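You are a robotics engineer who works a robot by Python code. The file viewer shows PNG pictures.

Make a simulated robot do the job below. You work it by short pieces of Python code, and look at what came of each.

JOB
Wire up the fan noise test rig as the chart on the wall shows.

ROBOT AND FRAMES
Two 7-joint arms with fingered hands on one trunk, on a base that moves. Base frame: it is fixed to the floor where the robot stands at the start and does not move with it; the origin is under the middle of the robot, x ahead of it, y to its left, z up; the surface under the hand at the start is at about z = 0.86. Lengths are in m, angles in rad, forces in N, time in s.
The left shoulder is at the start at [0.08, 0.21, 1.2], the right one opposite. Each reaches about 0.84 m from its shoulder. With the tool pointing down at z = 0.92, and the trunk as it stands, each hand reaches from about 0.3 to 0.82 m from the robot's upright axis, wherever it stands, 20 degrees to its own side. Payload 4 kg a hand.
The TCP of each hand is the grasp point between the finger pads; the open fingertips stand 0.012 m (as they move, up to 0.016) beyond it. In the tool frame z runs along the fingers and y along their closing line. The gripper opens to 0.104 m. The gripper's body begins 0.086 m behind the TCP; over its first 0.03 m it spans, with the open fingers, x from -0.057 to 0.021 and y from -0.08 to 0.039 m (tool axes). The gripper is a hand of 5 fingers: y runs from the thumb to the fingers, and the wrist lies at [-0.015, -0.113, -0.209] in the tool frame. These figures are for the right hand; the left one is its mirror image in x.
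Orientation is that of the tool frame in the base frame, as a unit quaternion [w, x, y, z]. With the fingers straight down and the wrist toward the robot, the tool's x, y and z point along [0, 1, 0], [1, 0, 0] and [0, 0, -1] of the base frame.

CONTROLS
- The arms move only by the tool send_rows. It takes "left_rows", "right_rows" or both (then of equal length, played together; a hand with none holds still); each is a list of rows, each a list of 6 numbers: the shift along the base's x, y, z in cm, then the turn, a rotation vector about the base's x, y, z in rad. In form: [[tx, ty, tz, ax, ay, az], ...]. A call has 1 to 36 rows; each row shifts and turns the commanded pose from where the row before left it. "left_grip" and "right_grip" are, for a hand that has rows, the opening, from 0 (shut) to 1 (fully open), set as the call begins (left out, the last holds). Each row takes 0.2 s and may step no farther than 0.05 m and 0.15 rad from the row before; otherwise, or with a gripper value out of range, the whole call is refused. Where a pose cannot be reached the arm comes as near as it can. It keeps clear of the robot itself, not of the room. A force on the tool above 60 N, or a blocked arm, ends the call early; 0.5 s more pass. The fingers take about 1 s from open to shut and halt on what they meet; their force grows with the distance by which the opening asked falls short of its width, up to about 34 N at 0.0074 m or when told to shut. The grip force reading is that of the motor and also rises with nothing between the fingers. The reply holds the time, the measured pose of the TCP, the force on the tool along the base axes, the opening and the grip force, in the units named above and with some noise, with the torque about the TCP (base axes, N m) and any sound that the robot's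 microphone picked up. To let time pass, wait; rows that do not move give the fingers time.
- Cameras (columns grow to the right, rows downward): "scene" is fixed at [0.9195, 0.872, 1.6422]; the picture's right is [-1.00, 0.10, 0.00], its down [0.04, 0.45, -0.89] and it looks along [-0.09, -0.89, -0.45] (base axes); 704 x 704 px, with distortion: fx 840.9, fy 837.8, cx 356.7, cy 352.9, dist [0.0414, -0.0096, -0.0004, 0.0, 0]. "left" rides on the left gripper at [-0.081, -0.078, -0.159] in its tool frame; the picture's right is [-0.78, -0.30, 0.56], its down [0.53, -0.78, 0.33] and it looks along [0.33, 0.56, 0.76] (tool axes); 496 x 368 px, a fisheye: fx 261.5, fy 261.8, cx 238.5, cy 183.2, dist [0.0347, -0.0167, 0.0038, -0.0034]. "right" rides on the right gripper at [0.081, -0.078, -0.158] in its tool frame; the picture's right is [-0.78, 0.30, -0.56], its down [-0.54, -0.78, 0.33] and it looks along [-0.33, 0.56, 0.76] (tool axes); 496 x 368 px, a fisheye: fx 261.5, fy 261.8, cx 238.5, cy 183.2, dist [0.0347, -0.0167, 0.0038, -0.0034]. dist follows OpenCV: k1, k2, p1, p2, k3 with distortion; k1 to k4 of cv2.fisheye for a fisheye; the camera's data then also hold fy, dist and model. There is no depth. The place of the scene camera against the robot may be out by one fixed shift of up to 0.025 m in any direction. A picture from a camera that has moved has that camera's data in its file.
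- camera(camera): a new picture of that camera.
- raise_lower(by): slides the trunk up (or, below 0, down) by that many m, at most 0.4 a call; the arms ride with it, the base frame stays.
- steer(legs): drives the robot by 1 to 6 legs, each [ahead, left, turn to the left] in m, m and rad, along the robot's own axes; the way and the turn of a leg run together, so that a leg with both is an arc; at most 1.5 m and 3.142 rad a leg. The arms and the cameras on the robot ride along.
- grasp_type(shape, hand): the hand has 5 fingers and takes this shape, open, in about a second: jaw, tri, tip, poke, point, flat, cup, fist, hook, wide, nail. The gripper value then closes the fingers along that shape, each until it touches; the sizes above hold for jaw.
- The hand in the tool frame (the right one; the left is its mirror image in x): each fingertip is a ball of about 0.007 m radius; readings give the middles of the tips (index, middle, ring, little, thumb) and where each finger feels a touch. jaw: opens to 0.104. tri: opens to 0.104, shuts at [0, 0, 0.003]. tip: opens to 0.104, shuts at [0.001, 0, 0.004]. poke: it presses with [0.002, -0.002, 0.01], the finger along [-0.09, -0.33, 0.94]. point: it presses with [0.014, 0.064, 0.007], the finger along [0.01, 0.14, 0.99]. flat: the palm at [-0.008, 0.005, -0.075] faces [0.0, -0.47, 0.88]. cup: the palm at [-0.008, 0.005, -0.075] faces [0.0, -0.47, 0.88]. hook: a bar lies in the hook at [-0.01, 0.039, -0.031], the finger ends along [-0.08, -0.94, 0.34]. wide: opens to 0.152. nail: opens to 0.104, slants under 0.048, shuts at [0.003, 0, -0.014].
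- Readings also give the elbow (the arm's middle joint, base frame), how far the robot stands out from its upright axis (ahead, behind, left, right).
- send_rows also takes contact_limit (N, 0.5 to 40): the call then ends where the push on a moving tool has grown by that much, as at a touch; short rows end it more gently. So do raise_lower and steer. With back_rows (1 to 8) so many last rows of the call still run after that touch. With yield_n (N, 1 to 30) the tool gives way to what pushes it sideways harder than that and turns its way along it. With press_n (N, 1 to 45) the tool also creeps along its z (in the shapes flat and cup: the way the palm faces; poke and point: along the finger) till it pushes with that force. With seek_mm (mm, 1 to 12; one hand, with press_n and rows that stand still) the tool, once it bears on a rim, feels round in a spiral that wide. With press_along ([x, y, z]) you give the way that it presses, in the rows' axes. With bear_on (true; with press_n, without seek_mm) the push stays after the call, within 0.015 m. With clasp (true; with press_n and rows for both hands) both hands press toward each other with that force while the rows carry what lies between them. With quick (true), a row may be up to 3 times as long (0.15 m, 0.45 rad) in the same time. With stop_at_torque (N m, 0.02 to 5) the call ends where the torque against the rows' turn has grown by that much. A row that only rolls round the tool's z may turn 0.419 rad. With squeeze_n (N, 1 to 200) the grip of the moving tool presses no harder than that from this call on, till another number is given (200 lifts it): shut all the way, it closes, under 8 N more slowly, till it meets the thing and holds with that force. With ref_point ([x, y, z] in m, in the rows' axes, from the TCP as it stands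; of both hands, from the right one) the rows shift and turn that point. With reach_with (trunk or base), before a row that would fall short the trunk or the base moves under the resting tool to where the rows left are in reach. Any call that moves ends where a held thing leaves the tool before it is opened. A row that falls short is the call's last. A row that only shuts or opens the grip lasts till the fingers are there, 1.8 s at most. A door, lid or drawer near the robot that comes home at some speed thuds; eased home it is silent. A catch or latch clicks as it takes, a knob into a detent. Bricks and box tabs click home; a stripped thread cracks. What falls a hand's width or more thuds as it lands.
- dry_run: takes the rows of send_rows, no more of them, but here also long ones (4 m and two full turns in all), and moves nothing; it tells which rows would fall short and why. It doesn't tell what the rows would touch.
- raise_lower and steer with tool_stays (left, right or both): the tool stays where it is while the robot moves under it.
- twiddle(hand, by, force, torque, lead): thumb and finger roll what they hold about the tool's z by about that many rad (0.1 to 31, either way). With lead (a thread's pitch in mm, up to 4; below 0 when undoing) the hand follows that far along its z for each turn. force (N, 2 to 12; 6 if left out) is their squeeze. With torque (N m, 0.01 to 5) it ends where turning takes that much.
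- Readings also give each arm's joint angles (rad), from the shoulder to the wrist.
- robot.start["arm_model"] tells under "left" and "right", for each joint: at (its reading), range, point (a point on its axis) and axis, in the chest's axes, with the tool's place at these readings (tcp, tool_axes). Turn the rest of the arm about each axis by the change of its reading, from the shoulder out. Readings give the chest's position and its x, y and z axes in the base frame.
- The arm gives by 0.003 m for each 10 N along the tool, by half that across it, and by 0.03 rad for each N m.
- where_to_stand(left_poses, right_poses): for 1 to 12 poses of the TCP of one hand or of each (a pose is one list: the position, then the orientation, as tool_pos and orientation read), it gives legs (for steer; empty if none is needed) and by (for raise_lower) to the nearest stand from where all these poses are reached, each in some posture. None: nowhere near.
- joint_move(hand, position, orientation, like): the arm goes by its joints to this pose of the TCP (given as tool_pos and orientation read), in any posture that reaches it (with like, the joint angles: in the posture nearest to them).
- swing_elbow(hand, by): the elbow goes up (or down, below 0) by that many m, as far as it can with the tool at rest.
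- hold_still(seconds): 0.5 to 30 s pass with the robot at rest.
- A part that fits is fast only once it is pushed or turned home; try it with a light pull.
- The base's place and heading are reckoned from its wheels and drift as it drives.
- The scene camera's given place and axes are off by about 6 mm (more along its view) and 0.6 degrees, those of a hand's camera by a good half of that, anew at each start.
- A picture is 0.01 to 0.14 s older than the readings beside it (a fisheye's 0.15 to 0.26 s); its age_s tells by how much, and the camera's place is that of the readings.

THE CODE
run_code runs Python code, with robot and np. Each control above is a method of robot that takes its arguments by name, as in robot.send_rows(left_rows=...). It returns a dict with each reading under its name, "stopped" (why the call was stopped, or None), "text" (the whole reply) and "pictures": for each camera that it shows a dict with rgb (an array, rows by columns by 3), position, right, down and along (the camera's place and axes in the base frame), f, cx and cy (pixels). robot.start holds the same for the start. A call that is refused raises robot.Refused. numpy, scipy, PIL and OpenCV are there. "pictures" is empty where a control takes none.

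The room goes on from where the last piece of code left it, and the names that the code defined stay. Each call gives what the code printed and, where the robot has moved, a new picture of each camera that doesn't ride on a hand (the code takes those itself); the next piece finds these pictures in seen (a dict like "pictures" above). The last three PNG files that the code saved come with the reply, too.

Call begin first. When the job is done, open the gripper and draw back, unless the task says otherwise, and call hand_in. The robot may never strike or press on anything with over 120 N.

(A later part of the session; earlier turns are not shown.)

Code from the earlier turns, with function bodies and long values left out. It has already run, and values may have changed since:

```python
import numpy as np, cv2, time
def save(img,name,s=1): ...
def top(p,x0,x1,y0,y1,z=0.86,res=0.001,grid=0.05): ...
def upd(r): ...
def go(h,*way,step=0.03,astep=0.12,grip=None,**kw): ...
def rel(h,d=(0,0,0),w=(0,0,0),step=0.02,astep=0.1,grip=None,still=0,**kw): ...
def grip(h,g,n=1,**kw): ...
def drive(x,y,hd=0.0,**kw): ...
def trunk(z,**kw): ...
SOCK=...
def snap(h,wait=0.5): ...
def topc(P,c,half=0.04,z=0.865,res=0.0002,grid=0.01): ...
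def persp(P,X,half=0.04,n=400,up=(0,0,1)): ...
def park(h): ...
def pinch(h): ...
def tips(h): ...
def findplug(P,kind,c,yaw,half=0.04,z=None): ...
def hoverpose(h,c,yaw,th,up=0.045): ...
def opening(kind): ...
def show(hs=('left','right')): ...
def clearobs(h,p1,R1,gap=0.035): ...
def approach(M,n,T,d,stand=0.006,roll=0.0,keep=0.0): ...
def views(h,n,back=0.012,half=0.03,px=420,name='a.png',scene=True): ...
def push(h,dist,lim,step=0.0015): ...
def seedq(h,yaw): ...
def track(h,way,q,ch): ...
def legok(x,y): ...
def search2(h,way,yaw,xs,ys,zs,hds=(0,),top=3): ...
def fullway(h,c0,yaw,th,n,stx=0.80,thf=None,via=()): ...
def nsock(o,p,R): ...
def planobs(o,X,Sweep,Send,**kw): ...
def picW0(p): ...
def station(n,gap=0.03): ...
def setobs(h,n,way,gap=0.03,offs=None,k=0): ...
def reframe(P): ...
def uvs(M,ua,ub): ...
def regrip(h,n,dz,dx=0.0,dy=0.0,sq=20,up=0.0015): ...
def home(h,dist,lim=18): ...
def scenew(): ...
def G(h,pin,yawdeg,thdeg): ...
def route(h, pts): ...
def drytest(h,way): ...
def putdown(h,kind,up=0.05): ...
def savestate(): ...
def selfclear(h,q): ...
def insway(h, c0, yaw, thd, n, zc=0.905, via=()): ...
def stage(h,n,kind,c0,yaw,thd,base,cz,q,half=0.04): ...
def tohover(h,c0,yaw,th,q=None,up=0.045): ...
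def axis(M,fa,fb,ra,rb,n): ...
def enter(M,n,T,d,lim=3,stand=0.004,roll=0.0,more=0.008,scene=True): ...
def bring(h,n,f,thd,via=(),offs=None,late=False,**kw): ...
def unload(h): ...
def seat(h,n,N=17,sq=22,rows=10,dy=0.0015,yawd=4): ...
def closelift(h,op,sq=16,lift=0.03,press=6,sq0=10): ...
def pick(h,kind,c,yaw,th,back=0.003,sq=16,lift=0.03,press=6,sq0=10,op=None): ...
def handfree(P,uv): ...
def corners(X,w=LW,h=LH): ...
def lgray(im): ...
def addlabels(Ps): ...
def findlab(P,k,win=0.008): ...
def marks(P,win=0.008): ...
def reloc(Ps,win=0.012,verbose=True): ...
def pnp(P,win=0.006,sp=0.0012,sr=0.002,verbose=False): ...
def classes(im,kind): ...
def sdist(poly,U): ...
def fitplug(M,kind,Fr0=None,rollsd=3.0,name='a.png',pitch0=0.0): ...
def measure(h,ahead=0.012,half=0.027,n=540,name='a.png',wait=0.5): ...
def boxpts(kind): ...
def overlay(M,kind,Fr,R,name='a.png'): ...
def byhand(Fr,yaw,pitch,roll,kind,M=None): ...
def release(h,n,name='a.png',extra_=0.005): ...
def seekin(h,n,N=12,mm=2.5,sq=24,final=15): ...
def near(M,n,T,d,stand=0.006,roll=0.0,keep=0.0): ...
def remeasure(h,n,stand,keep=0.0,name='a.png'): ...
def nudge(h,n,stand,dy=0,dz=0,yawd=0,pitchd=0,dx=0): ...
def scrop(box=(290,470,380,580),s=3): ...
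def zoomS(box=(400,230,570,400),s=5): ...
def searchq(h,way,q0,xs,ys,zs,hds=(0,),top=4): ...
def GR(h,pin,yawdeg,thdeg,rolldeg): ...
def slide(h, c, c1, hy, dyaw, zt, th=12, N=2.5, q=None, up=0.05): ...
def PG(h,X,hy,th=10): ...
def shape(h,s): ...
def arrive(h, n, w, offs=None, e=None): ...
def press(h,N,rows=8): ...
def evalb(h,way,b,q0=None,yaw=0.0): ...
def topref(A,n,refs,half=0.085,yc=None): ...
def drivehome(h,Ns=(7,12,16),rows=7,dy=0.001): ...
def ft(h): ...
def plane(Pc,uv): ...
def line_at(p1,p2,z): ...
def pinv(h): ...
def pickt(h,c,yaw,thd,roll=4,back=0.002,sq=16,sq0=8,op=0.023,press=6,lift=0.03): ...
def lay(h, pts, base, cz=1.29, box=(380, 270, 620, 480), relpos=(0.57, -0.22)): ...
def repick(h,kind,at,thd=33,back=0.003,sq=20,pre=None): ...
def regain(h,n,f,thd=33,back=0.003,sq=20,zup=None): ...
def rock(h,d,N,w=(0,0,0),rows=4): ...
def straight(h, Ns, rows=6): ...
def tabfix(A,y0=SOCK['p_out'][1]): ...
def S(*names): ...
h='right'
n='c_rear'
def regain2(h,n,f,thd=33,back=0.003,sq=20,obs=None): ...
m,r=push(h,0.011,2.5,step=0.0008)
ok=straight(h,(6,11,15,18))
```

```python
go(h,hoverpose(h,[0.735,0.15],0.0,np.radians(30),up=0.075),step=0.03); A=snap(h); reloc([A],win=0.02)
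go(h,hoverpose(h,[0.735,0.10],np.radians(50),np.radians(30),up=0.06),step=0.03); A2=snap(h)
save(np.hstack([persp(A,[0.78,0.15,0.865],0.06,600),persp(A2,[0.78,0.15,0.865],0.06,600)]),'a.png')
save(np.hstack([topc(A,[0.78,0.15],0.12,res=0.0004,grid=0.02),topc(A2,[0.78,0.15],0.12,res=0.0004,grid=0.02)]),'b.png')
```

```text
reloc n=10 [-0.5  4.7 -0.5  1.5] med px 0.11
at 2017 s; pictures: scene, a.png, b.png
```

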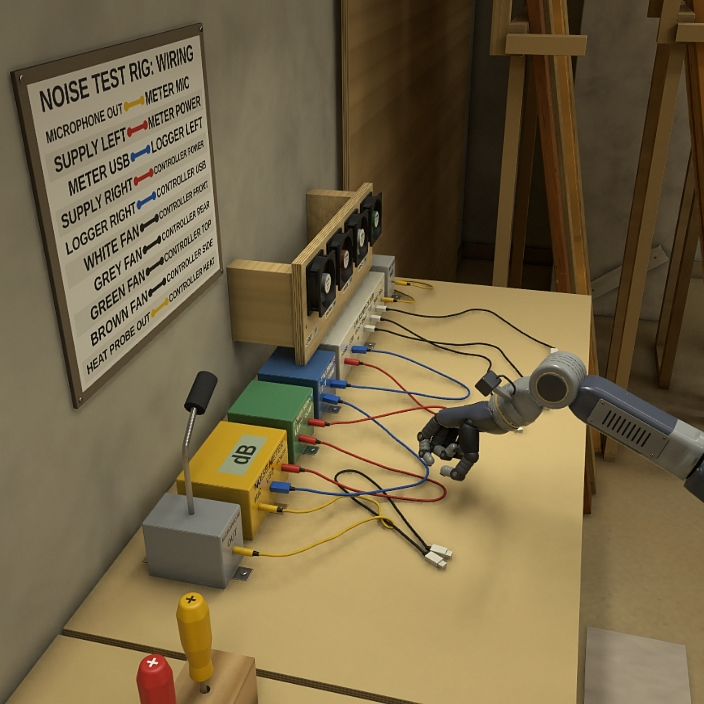

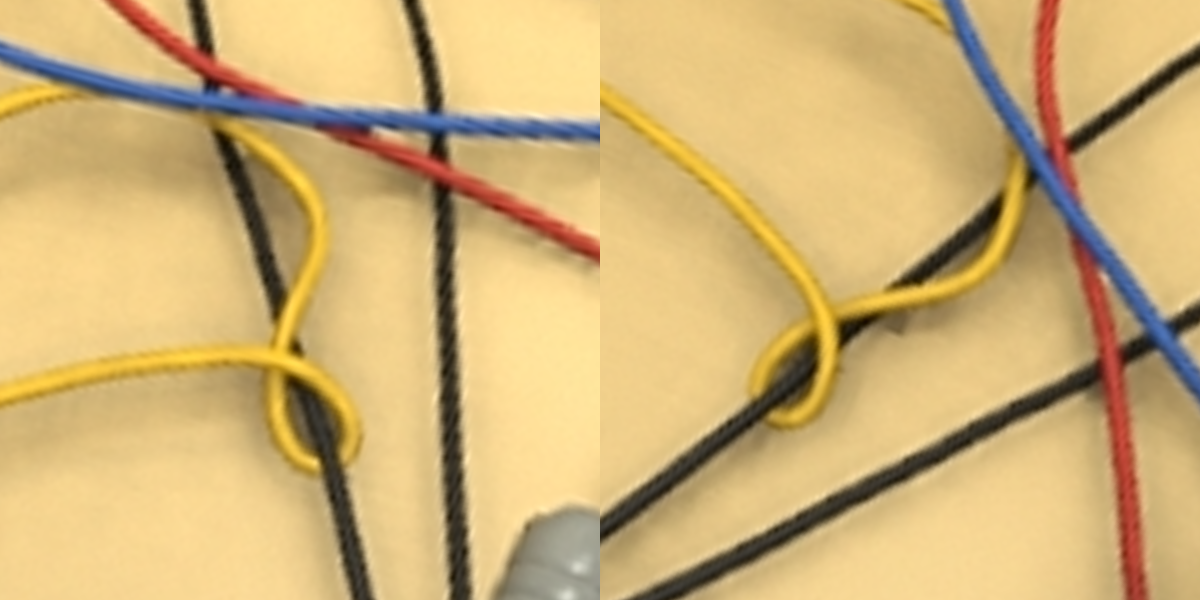

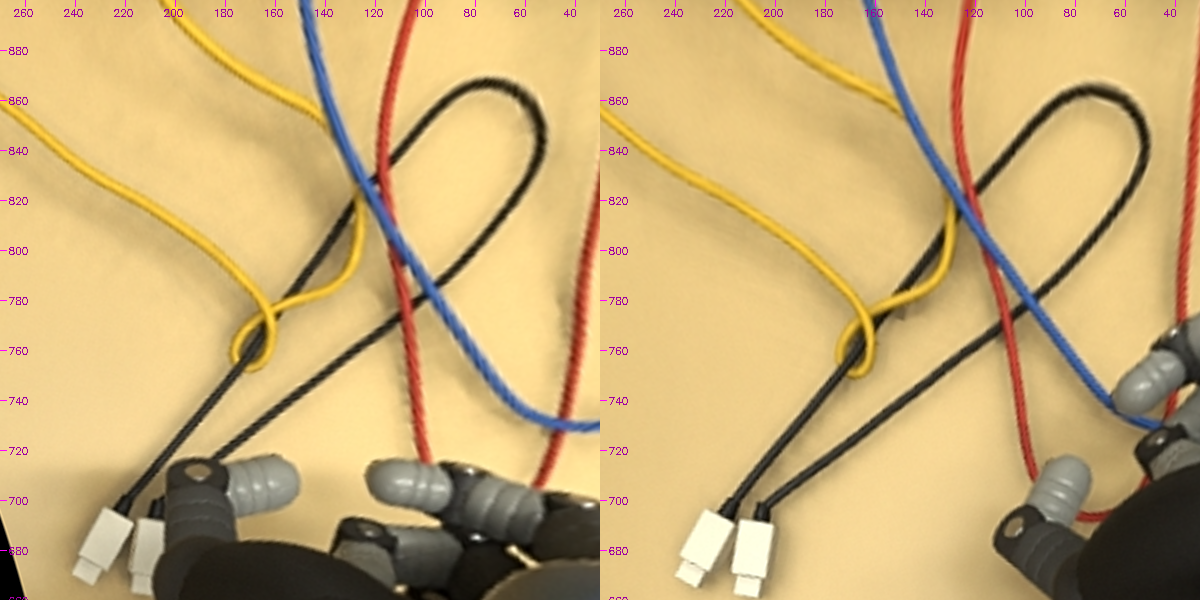

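```python
go(h,G(h,[0.66,0.2,0.95],40,15),step=0.03); shape(h,'poke'); hy=40
P_=[[0.663,0.2236,0.92],[0.663,0.2236,0.885],[0.663,0.2236,0.8682],[0.676,0.237,0.8682],[0.695,0.246,0.8682],[0.712,0.252,0.8682]]
w=[PG(h,p,hy) for p in P_]; print(drytest(h,w))
go(h,*w[:2],step=0.02); r=go(h,w[2],step=0.003,contact_limit=2.5); tips(h)
r=go(h,*w[3:],step=0.004,contact_limit=3); tips(h)
rel(h,[-0.003,0,0.06],step=0.015); go(h,PG(h,[0.66,0.17,0.93],hy)); A=snap(h); save(topc(A,[0.72,0.21],0.09,res=0.0003,grid=0.01),'a.png')
```

```text
True
   touch None op 0.0 gf 0.1 F [-0.2  0.1 -0.6] pinch [0.658  0.2246 0.8878] 
   [stopped in row 6 (right hand): contact]
   touch [(-3.6, 2.2, 9.8), None, None, None, None] op 0.0 gf 0.0 F [-0.1 -0.   0.7] pinch [0.671  0.236  0.8859]
at 2028 s; pictures: scene, a.png
```

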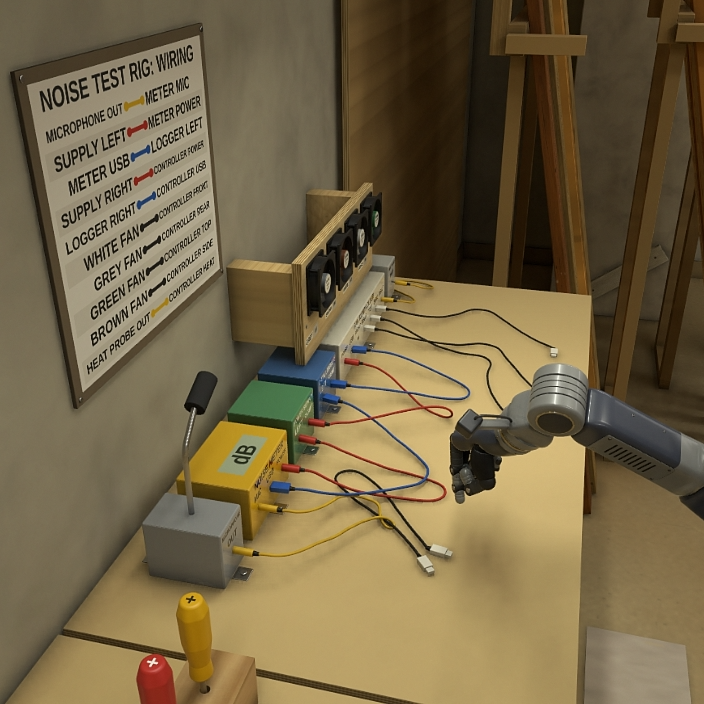

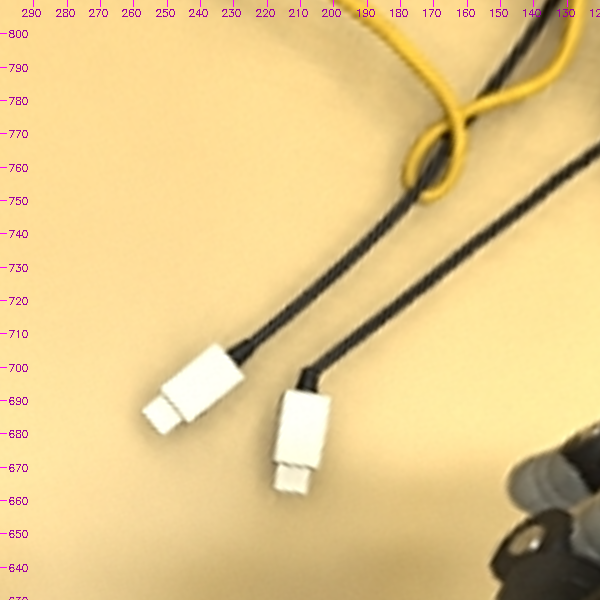

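```python
def pokeway(h,P_,hy=40,z=0.8693,back=0.003):
    P_=[np.array(p,float) for p in P_]; w=[PG(h,[*P_[0],0.915],hy),PG(h,[*P_[0],0.884],hy),PG(h,[*P_[0],z],hy)]+[PG(h,[*p,z],hy) for p in P_[1:]]
    if not drytest(h,w): return False
    go(h,*w[:2],step=0.02); r=go(h,w[2],step=0.003,contact_limit=2.5)
    if not r['stopped']: r=go(h,*w[3:],step=0.004,contact_limit=3)
    d=P_[-2]-P_[-1]; d=d/np.linalg.norm(d)*back; rel(h,[d[0],d[1],0.002]); rel(h,[0,0,0.04],step=0.015); return not r['stopped']
print(pokeway(h,[(0.683,0.229),(0.700,0.243),(0.727,0.257)]))
print(pokeway(h,[(0.668,0.193),(0.669,0.208),(0.672,0.218)]))
go(h,PG(h,[0.66,0.17,0.93],hy)); A=snap(h); save(topc(A,[0.72,0.21],0.09,res=0.0003,grid=0.01),'a.png')
```

```text
True
True
at 2045 s; pictures: scene, a.png
```

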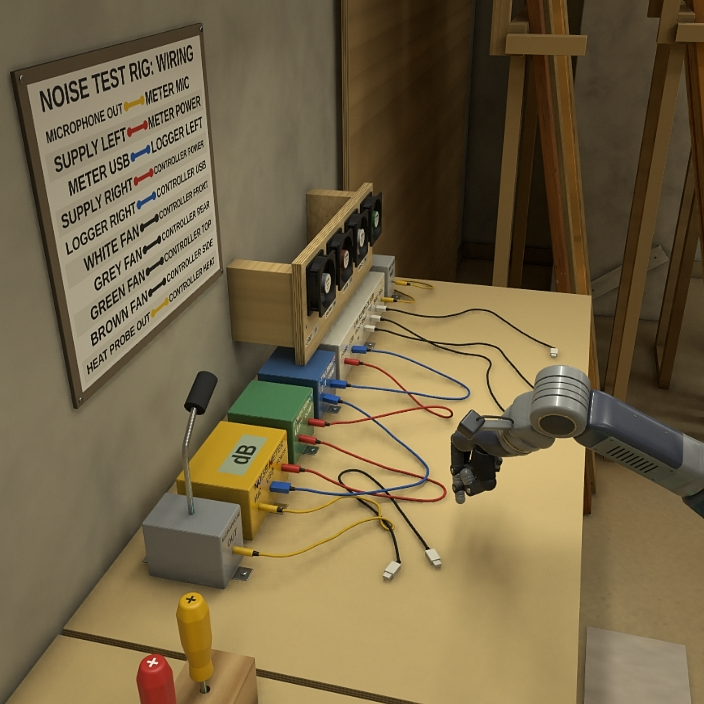

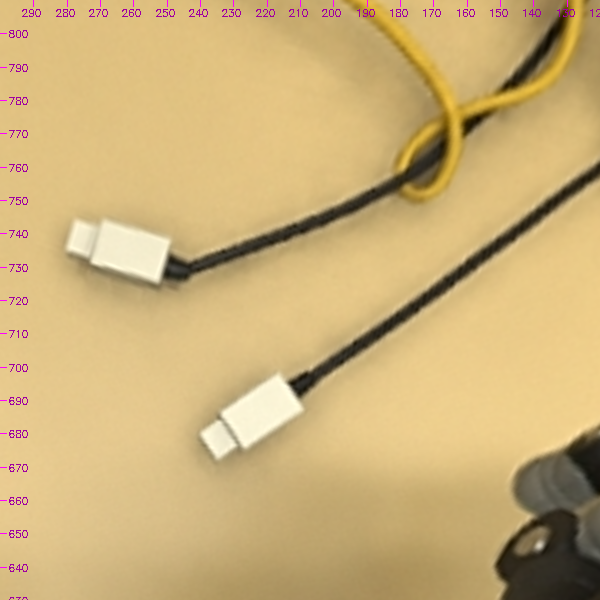

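```python
rel(h,[0,0,0.04]); shape(h,'nail'); grip(h,opening('fan'))
ptsA=[([0.687,0.2215,0.868],125,30),([0.687,0.2215,0.895],125,30),([0.59,0.35,0.895],125,30),([0.62,0.31,1.0],100,42),([0.70,0.23,1.12],60,52),([0.77,0.19,1.25],30,60),([0.79,0.19,1.42],15,66)]
oA=search2(h,route(h,ptsA),np.radians(125),[0.05,0.1,0.15,0.2],[0.35,0.45,0.55,0.65],[1.2,1.25,1.30,1.35],hds=(0,),top=5)
```

```text
plan right 0.45 (0.1, 0.45, 1.25, 0.0) [ 0.65  1.   -1.1   0.61  1.72 -1.22 -0.78] [ 0.41  1.62 -0.67  1.23  0.22 -1.55  1.94] m 0.45 q2 0.75 c 0.137
  plan right 0.43 (0.15, 0.55, 1.25, 0.0) [ 0.88  1.02 -1.17  0.61  1.77 -1.36 -0.93] [ 0.75  1.61 -0.67  1.4   0.48 -1.51  1.88] m 0.49 q2 0.72 c 0.137
  plan right 0.38 (0.15, 0.55, 1.2, 0.0) [ 0.94  1.07 -1.19  0.76  1.78 -1.4  -0.8 ] [ 0.76  1.79 -0.71  1.25  0.61 -1.5   1.88] m 0.38 q2 0.83 c 0.124
  plan right 0.37 (0.1, 0.35, 1.3, 0.0) [ 0.47  0.89 -1.09  0.61  1.67 -1.02 -0.71] [ 0.08  1.43 -0.54  1.28 -0.17 -1.63  1.95] m 0.38 q2 0.62 c 0.145
  plan right 0.37 (0.1, 0.35, 1.2, 0.0) [ 0.61  0.99 -1.15  0.93  1.61 -1.12 -0.41] [ 0.13  1.8  -0.7   1.02  0.13 -1.64  2.  ] m 0.37 q2 0.86 c 0.117
at 2048 s; pictures: scene
```

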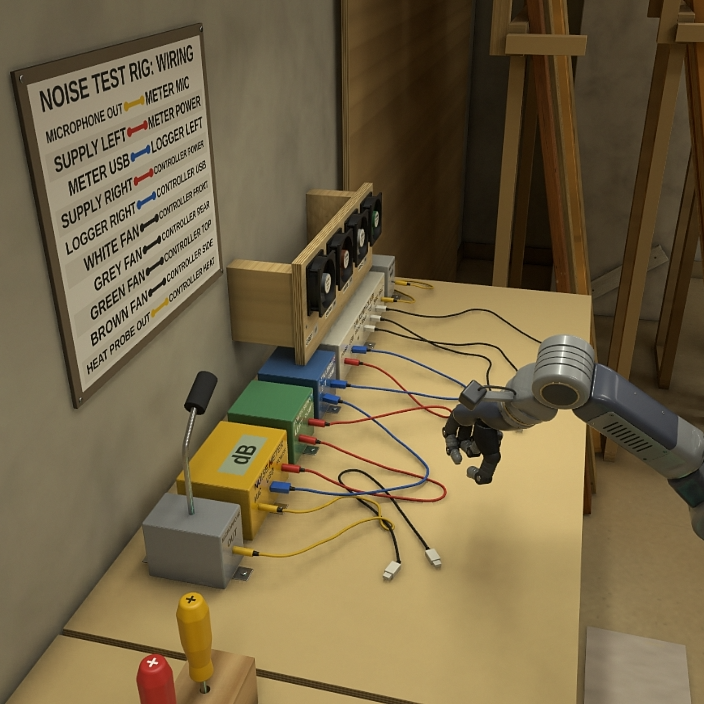

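```python
drive(0.115,0.46)
c0=np.array([0.687,0.2215]); yw=np.radians(125)
tohover(h,c0,yw,np.radians(30),oA[0][2]); show(h)
A=snap(h); f,im=findplug(A,'fan',c0,yw,half=0.035); save(im,'a.png'); save(A['rgb'],'b.png')
```

```text
t 2056.2 base [ 0.1154  0.4614 -0.0101] cz 1.2509
  right [0.69   0.1934 0.8909] z [-0.29  0.41 -0.87] F [ 0.6  0.3 -0.1] op 0.0244 q [ 0.74  1.02 -1.02  0.71  1.62 -1.34 -0.73]
   plug fan [0.6885 0.2237] yaw 124.0 len 30.3 wid 15.0
at 2057 s; pictures: scene, a.png, b.png
```

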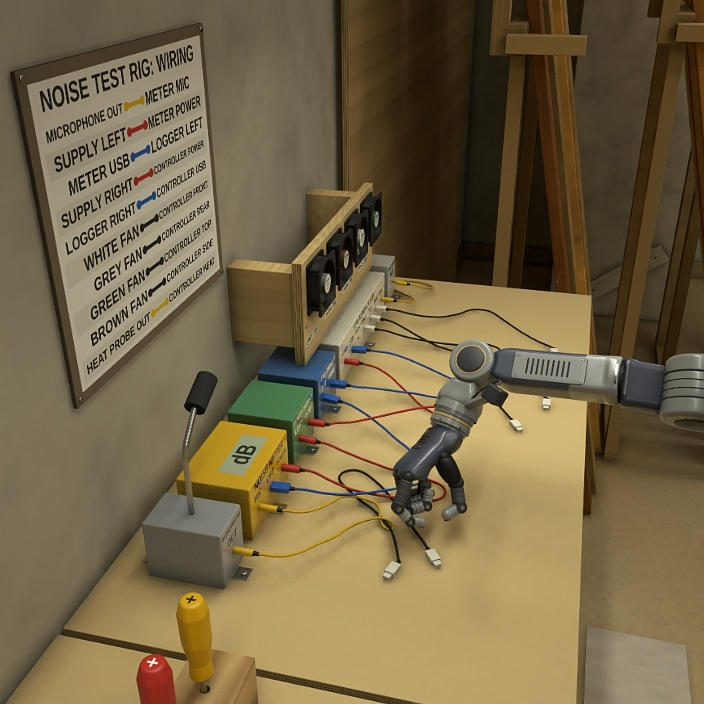

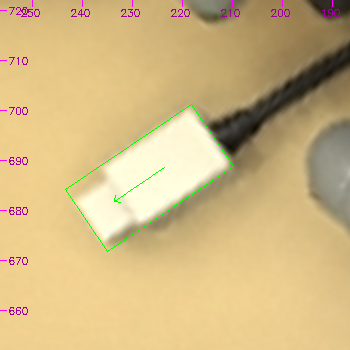

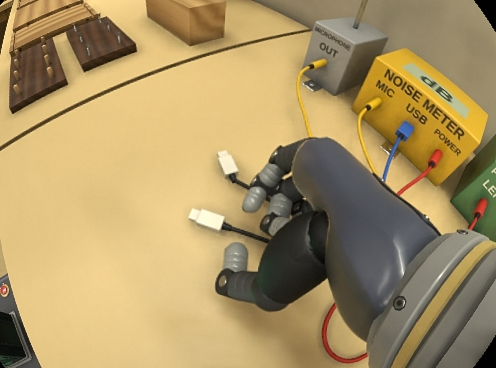

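```python
ok=pick(h,'fan',f[0],f[1],np.radians(30),sq=20,back=0.003,lift=0.02); print(ok)
if ok:
    r=go(h,G(h,[0.612,0.33,0.888],124,30),step=0.008,contact_limit=2.5); tips(h)
    save(zoomS((300,440,520,640),5),'a.png')
```

```text
[stopped in row 7 (right hand): contact]
   touch [(0.3, 12.4, -10.2), None, None, None, (0.6, -13.3, -10.3)] op 0.0117 gf 9.3 F [0.4 0.3 5.2] pinch [0.6907 0.2212 0.8682] 
   touch [(1.3, 6.0, -10.6), None, None, None, (0.5, -8.5, -12.2)] op 0.0085 gf 8.9 F [-0.7 -0.1  0. ] pinch [0.689  0.2205 0.8846] 
True
   touch [(-1.3, 5.7, -8.2), None, None, None, (-2.9, -8.2, -8.2)] op 0.0089 gf 9.3 F [-0.2 -1.3 -0.9] pinch [0.6131 0.332  0.8878]
at 2070 s; pictures: scene, a.png
```

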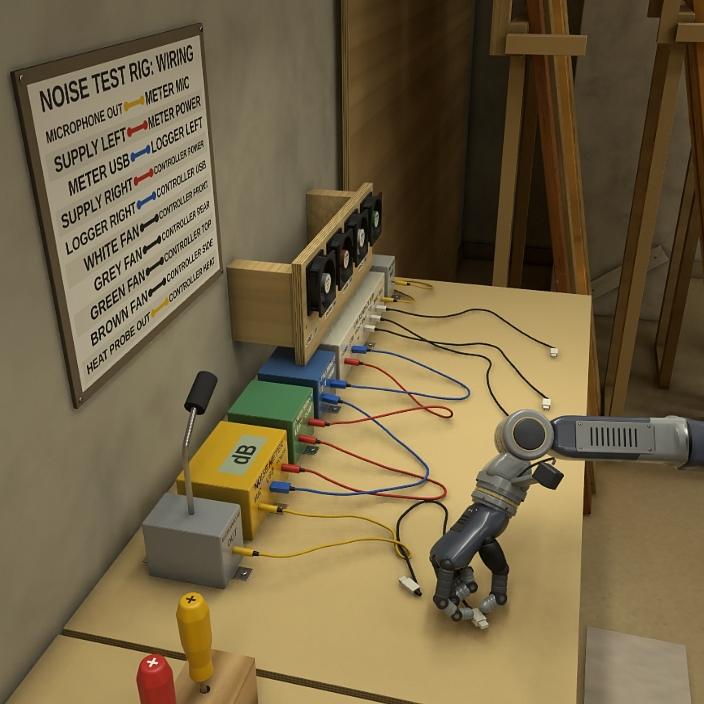

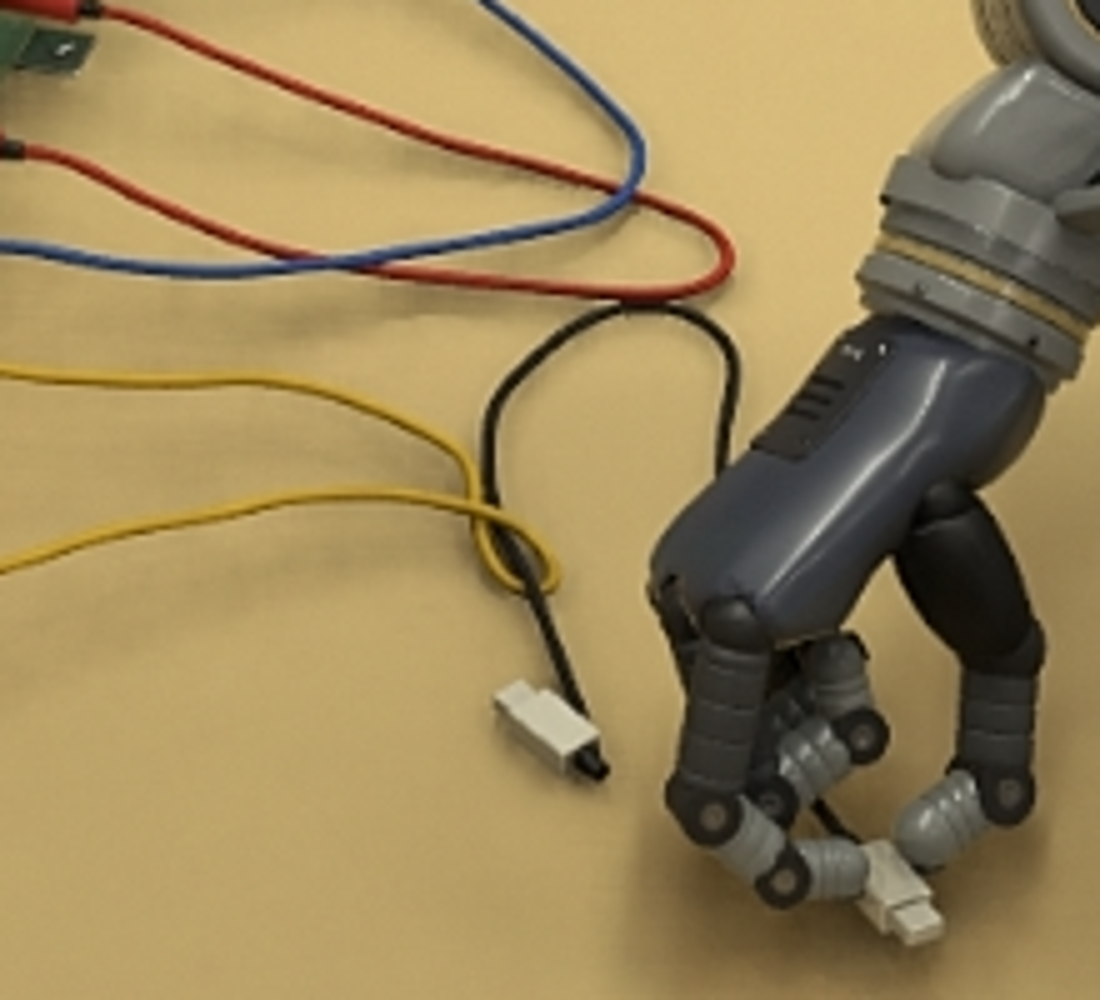

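```python
go(h,G(h,[0.615,0.33,0.886],110,30),step=0.01); putdown(h,'fan',up=0.02)
c0=np.array([0.614,0.333]); go(h,hoverpose(h,c0,np.radians(110),np.radians(33)),step=0.02)
A=snap(h); f,im=findplug(A,'fan',c0,np.radians(110),half=0.035); save(im,'a.png'); save(A['rgb'],'b.png')
```

```text
[stopped in row 2 (right hand): contact]
   plug fan [0.6183 0.3313] yaw 116.5 len 30.0 wid 14.7
at 2077 s; pictures: scene, a.png, b.png
```

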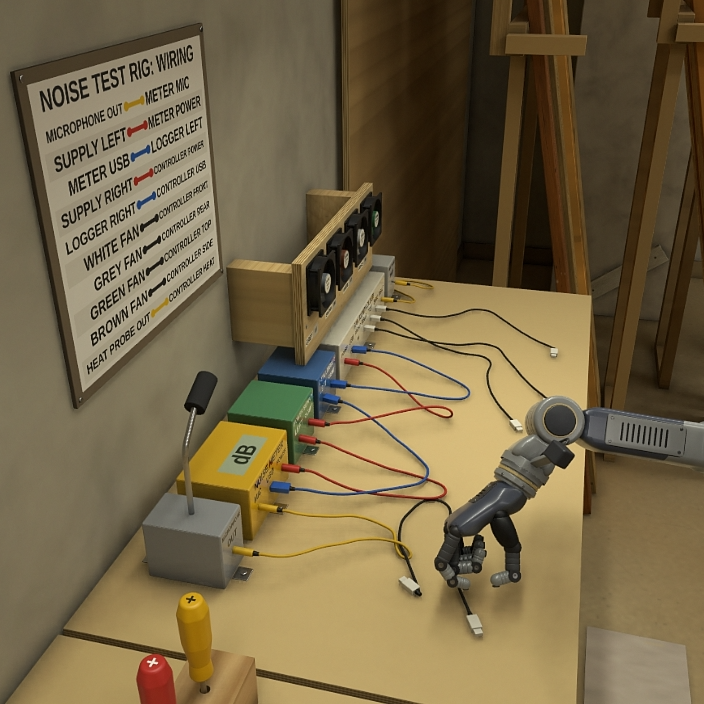

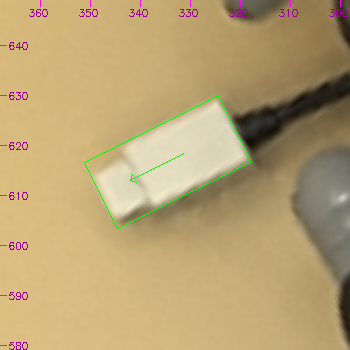

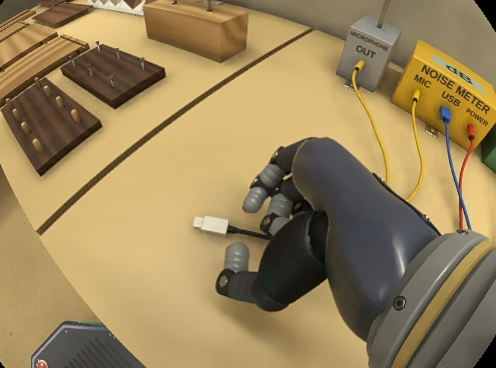

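```python
ok=pick(h,'fan',f[0],f[1],np.radians(33),sq=20,back=0.002); print(ok)
ptsA=[([0.618,0.33,0.897],116,33),([0.635,0.30,1.0],100,44),([0.70,0.25,1.12],70,54),([0.78,0.21,1.22],40,60)]
if ok:
    w=route(h,ptsA)[1:]; print(drytest(h,w)); r=go(h,*w,step=0.012,contact_limit=2.5); tips(h)
    save(zoomS((300,440,520,640),5),'a.png')
```

```text
[stopped in row 6 (right hand): contact]
   touch [(-0.4, 11.4, -10.6), None, None, None, (0.1, -12.8, -10.9)] op 0.0114 gf 7.3 F [0.1 0.1 5.7] pinch [0.6209 0.3284 0.8676] 
   touch [(1.4, 6.1, -9.3), None, None, None, (0.8, -8.4, -11.8)] op 0.0088 gf 9.0 F [-0.4  0.6 -0.7] pinch [0.6201 0.3287 0.8943] 
True
True
   touch [(1.5, 6.0, -10.7), None, None, None, (1.3, -8.3, -11.6)] op 0.0094 gf 8.6 F [-0.2 -0.4  0.8] pinch [0.7794 0.2097 1.2217]
at 2101 s; pictures: scene, a.png
```

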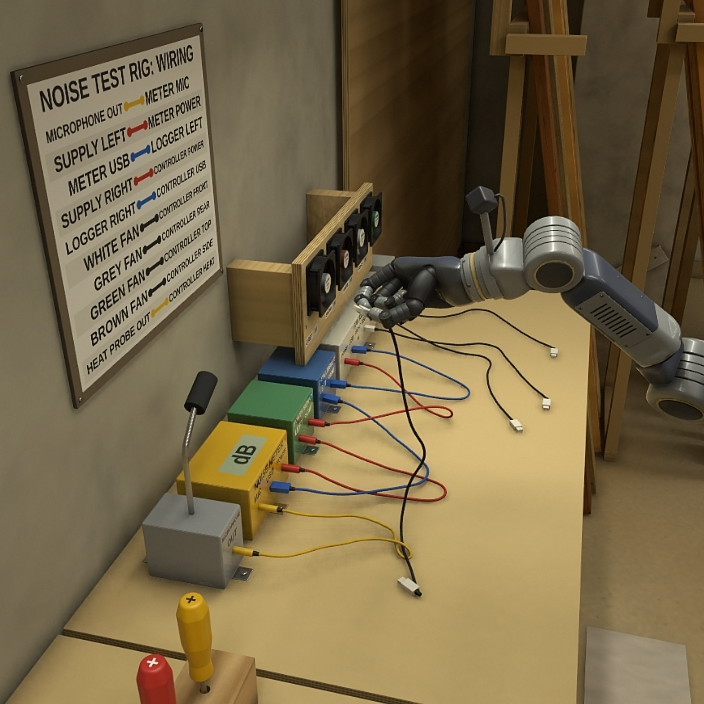

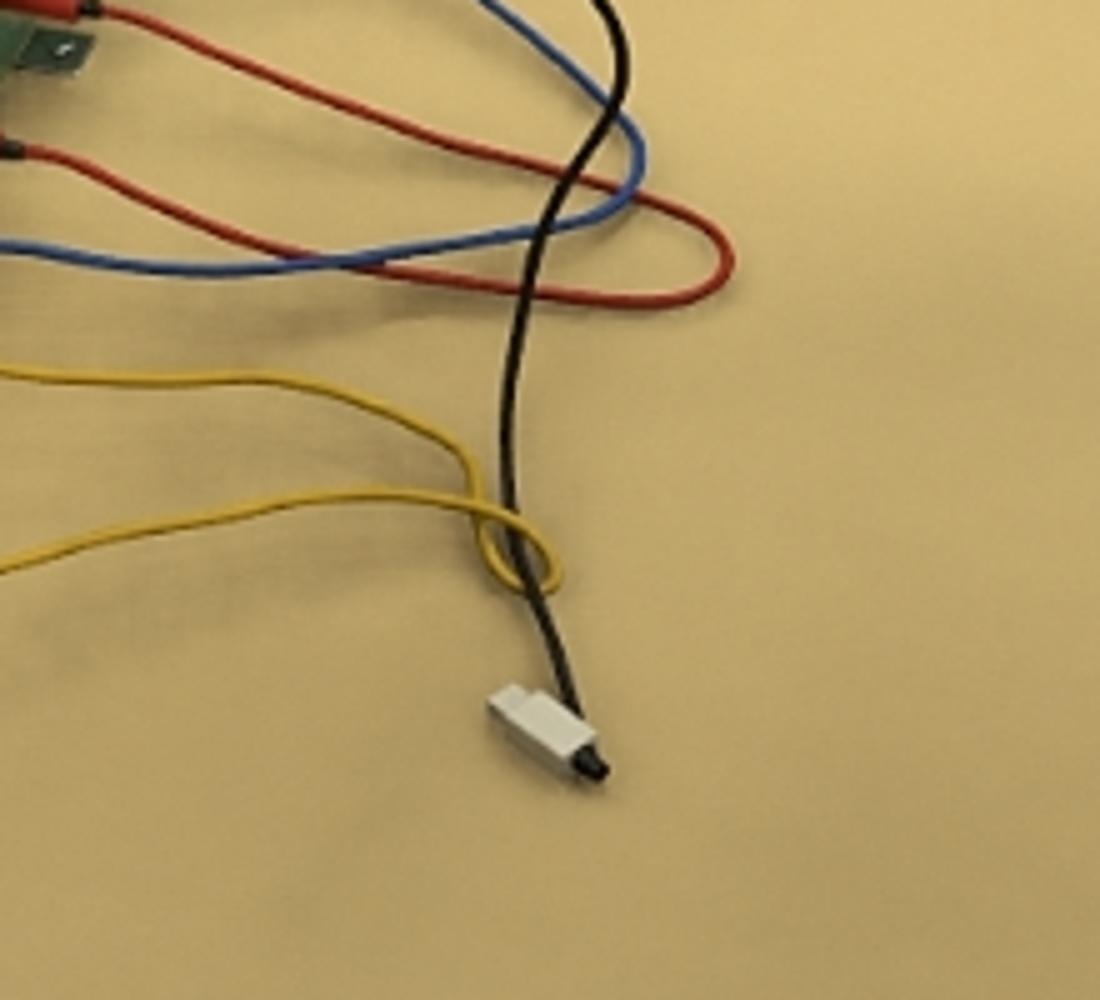

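```python
ims=[]
for p,y_,t_ in (([0.80,0.21,1.29],30,63),([0.815,0.21,1.34],25,65),([0.825,0.21,1.38],20,66)):
    w=[G(h,p,y_,t_)]
    if not drytest(h,w): break
    r=go(h,*w,step=0.008,contact_limit=2.0); tips(h); ims.append(zoomS((320,440,460,620),3))
    if r['stopped']: break
save(np.hstack(ims),'a.png')
```

```text
touch [(0.6, 6.5, -11.1), None, None, None, (1.7, -8.0, -11.4)] op 0.0094 gf 9.2 F [-0.4 -0.   0.1] pinch [0.802  0.2095 1.2903] 
   touch [(1.6, 6.4, -10.9), None, None, None, (0.9, -8.0, -12.8)] op 0.0094 gf 9.4 F [ 0.7 -0.5 -0.4] pinch [0.8145 0.2107 1.3407] 
   touch [(1.5, 5.8, -10.9), None, None, None, (1.3, -8.7, -12.1)] op 0.0094 gf 9.1 F [-0.2 -0.8 -0.7] pinch [0.8255 0.2099 1.3796]
at 2111 s; pictures: scene, a.png
```

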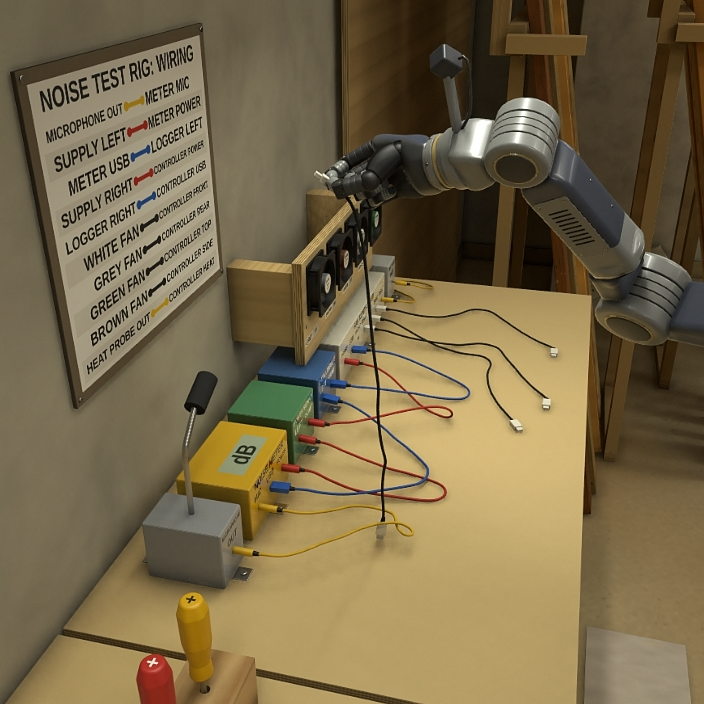

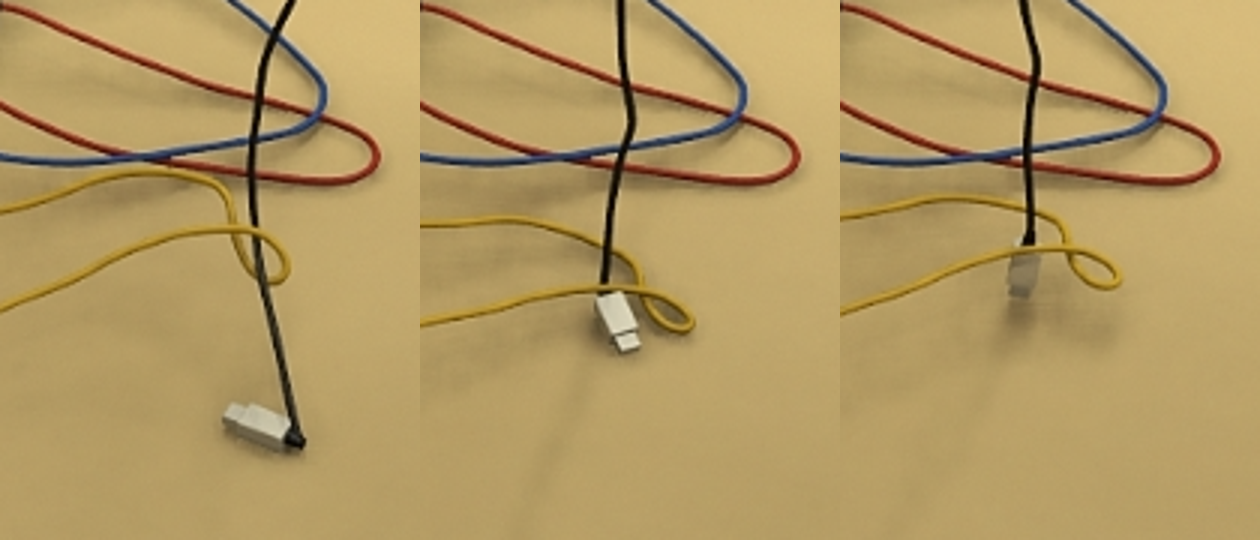

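```python
ims=[]
for p,y_,t_ in (([0.835,0.195,1.385],20,66),([0.835,0.195,1.43],20,66),([0.83,0.195,1.47],20,66)):
    w=[G(h,p,y_,t_)]
    if not drytest(h,w): break
    r=go(h,*w,step=0.008,contact_limit=2.0); tips(h); ims.append(zoomS((320,420,460,600),3))
    if r['stopped']: break
save(np.hstack(ims),'a.png')
```

```text
touch [(3.2, 5.4, -11.6), None, None, None, (3.3, -8.2, -13.0)] op 0.0093 gf 8.8 F [ 0.5 -0.6 -0.3] pinch [0.8355 0.1956 1.3836] 
   touch [(1.7, 6.3, -12.1), None, None, None, (1.5, -8.5, -13.5)] op 0.0094 gf 8.5 F [ 0.1 -0.3 -0.7] pinch [0.8334 0.1947 1.4294] 
   touch [(0.5, 5.7, -11.0), None, None, None, (0.8, -8.0, -11.5)] op 0.0094 gf 8.8 F [-0.3  0.3 -1.5] pinch [0.8304 0.1948 1.4706]
at 2117 s; pictures: scene, a.png
```

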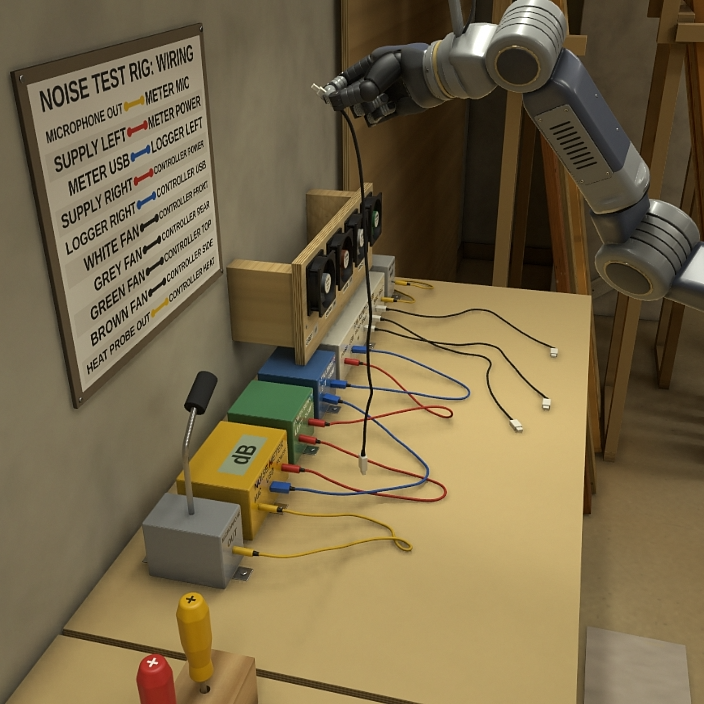

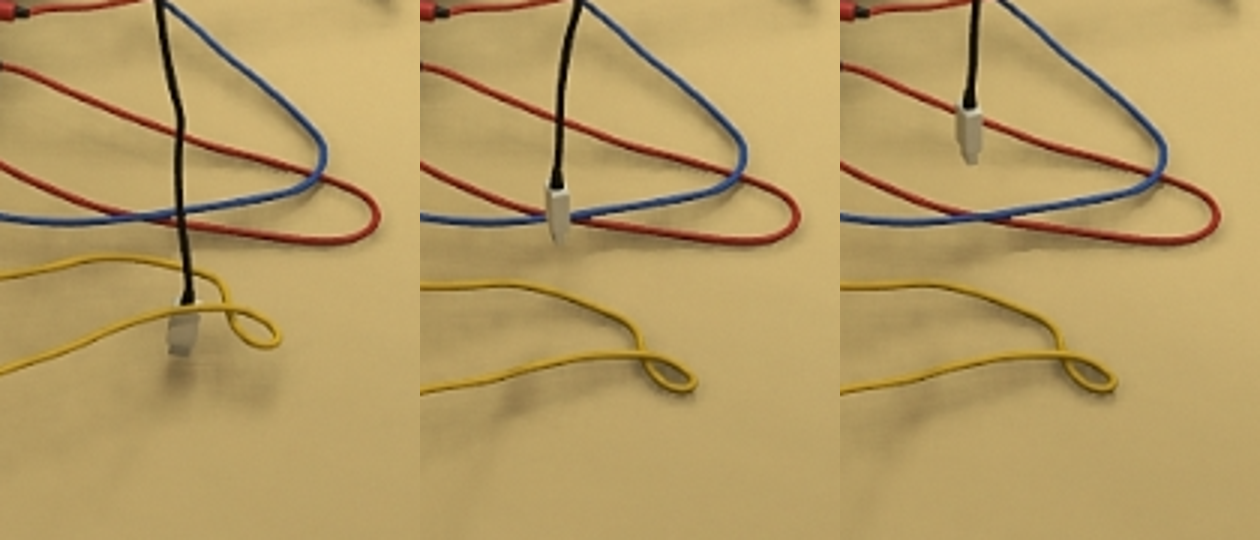

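```python
n='c_front'
ptsB=[([0.64,0.04,1.44],80,66),([0.64,0.03,1.39],80,68),([0.645,-0.06,1.345],80,64),([0.665,-0.18,1.28],70,58),([0.685,-0.28,1.17],45,52),([0.725,-0.335,1.07],20,45),([0.77,-0.34,0.99],0,38)]
evalb(h,route(h,ptsB[::-1]),(0.07,0.15,1.28,0.0))
go(h,G(h,[0.70,0.2,1.46],20,66),step=0.015)
drive(0.07,0.33); drive(0.07,0.15,tool_stays='right'); trunk(1.28,tool_stays='right')
w=route(h,[(pinch(h),20,66),ptsB[0]])[1:]; print(drytest(h,w)); go(h,*w,step=0.015,astep=0.07); upd(robot.hold_still(seconds=2)); tips(h); show()
save(zoomS((430,380,550,500),7),'a.png')
```

```text
(0.07, 0.15, 1.28, 0.0) e 0.0000 m 0.58 c 0.199 q2 0.81 [ 0.55  0.94 -0.55  0.79 -0.21 -1.01  1.8 ] [ 0.6   1.51 -0.54  1.46  1.32 -1.34  1.29] True
True
   touch [(1.1, 5.8, -11.0), None, None, None, (1.2, -8.2, -11.7)] op 0.0093 gf 8.9 F [-0.1  0.1 -0.3] pinch [0.6415 0.0374 1.4406] 
t 2133.5 base [ 0.0717  0.1561 -0.0071] cz 1.2815
  left [0.4111 0.6805 1.0708] z [ 0.32 -0.02 -0.95] F [ 0.1 -0.   0. ] op 0.0214 q [ 1.6   0.44 -0.54  2.09  0.45 -1.6   0.29]
  right [0.6455 0.049  1.432 ] z [ 0.15  0.9  -0.41] F [-0.1  0.1 -0.3] op 0.0093 q [ 0.44  1.44 -0.32  1.47  1.14 -1.52  1.23]
at 2134 s; pictures: scene, a.png
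```

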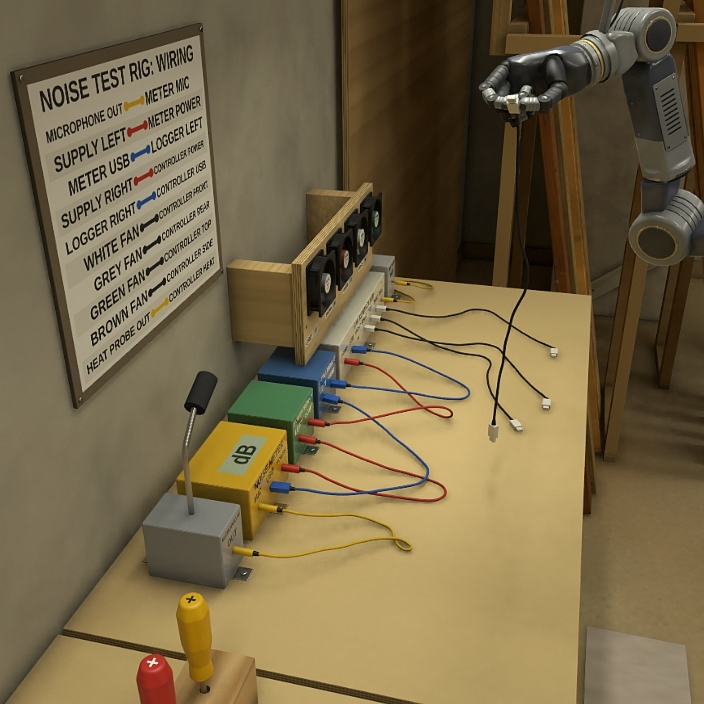

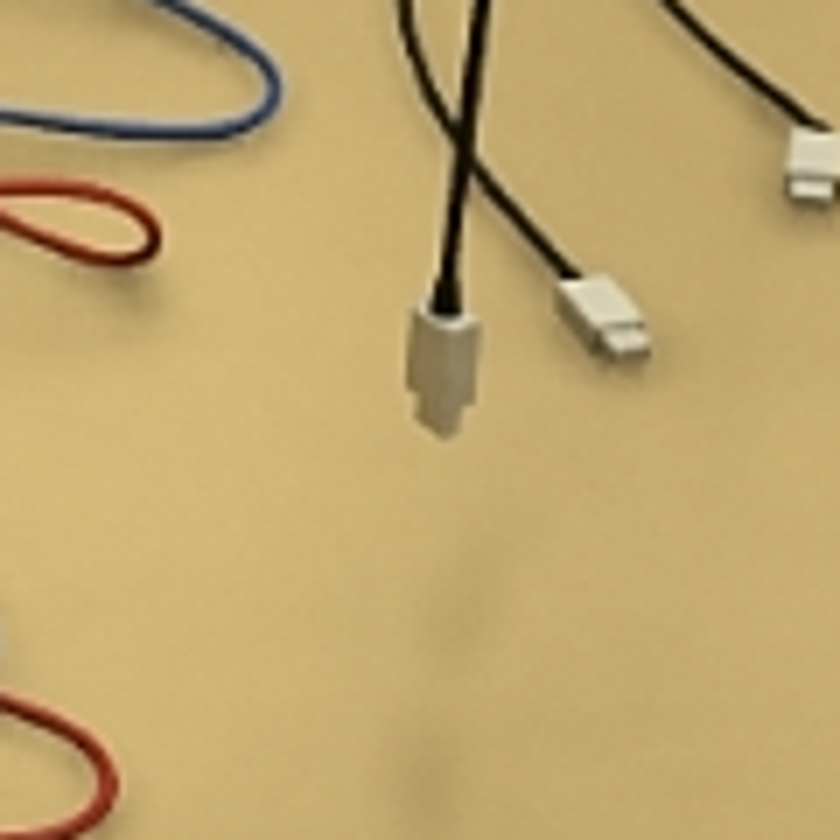

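```python
ptsB=[([0.64,0.04,1.44],80,66),([0.63,0.045,1.42],100,66),([0.63,0.035,1.385],100,68),([0.64,-0.06,1.345],95,64),([0.665,-0.18,1.28],75,58),([0.685,-0.28,1.17],48,52),([0.725,-0.335,1.07],20,45),([0.77,-0.34,0.99],0,38)]
w=route(h,ptsB)[1:]; print(len(w),drytest(h,w))
go(h,w[0],step=0.01,astep=0.06); upd(robot.hold_still(seconds=1)); go(h,w[1],step=0.008); go(h,w[2],w[3],step=0.012); z1=zoomS((420,290,610,500),4)
go(h,*w[4:],step=0.015); save(np.hstack([z1,zoomS((420,290,610,500),4)]),'a.png'); tips(h)
```

```text
7 True
   touch [(1.7, 6.2, -11.0), None, None, None, (0.9, -8.5, -11.5)] op 0.009 gf 8.8 F [-0.2  0.1  0. ] pinch [ 0.7709 -0.3397  0.9899]
at 2149 s; pictures: scene, a.png
```

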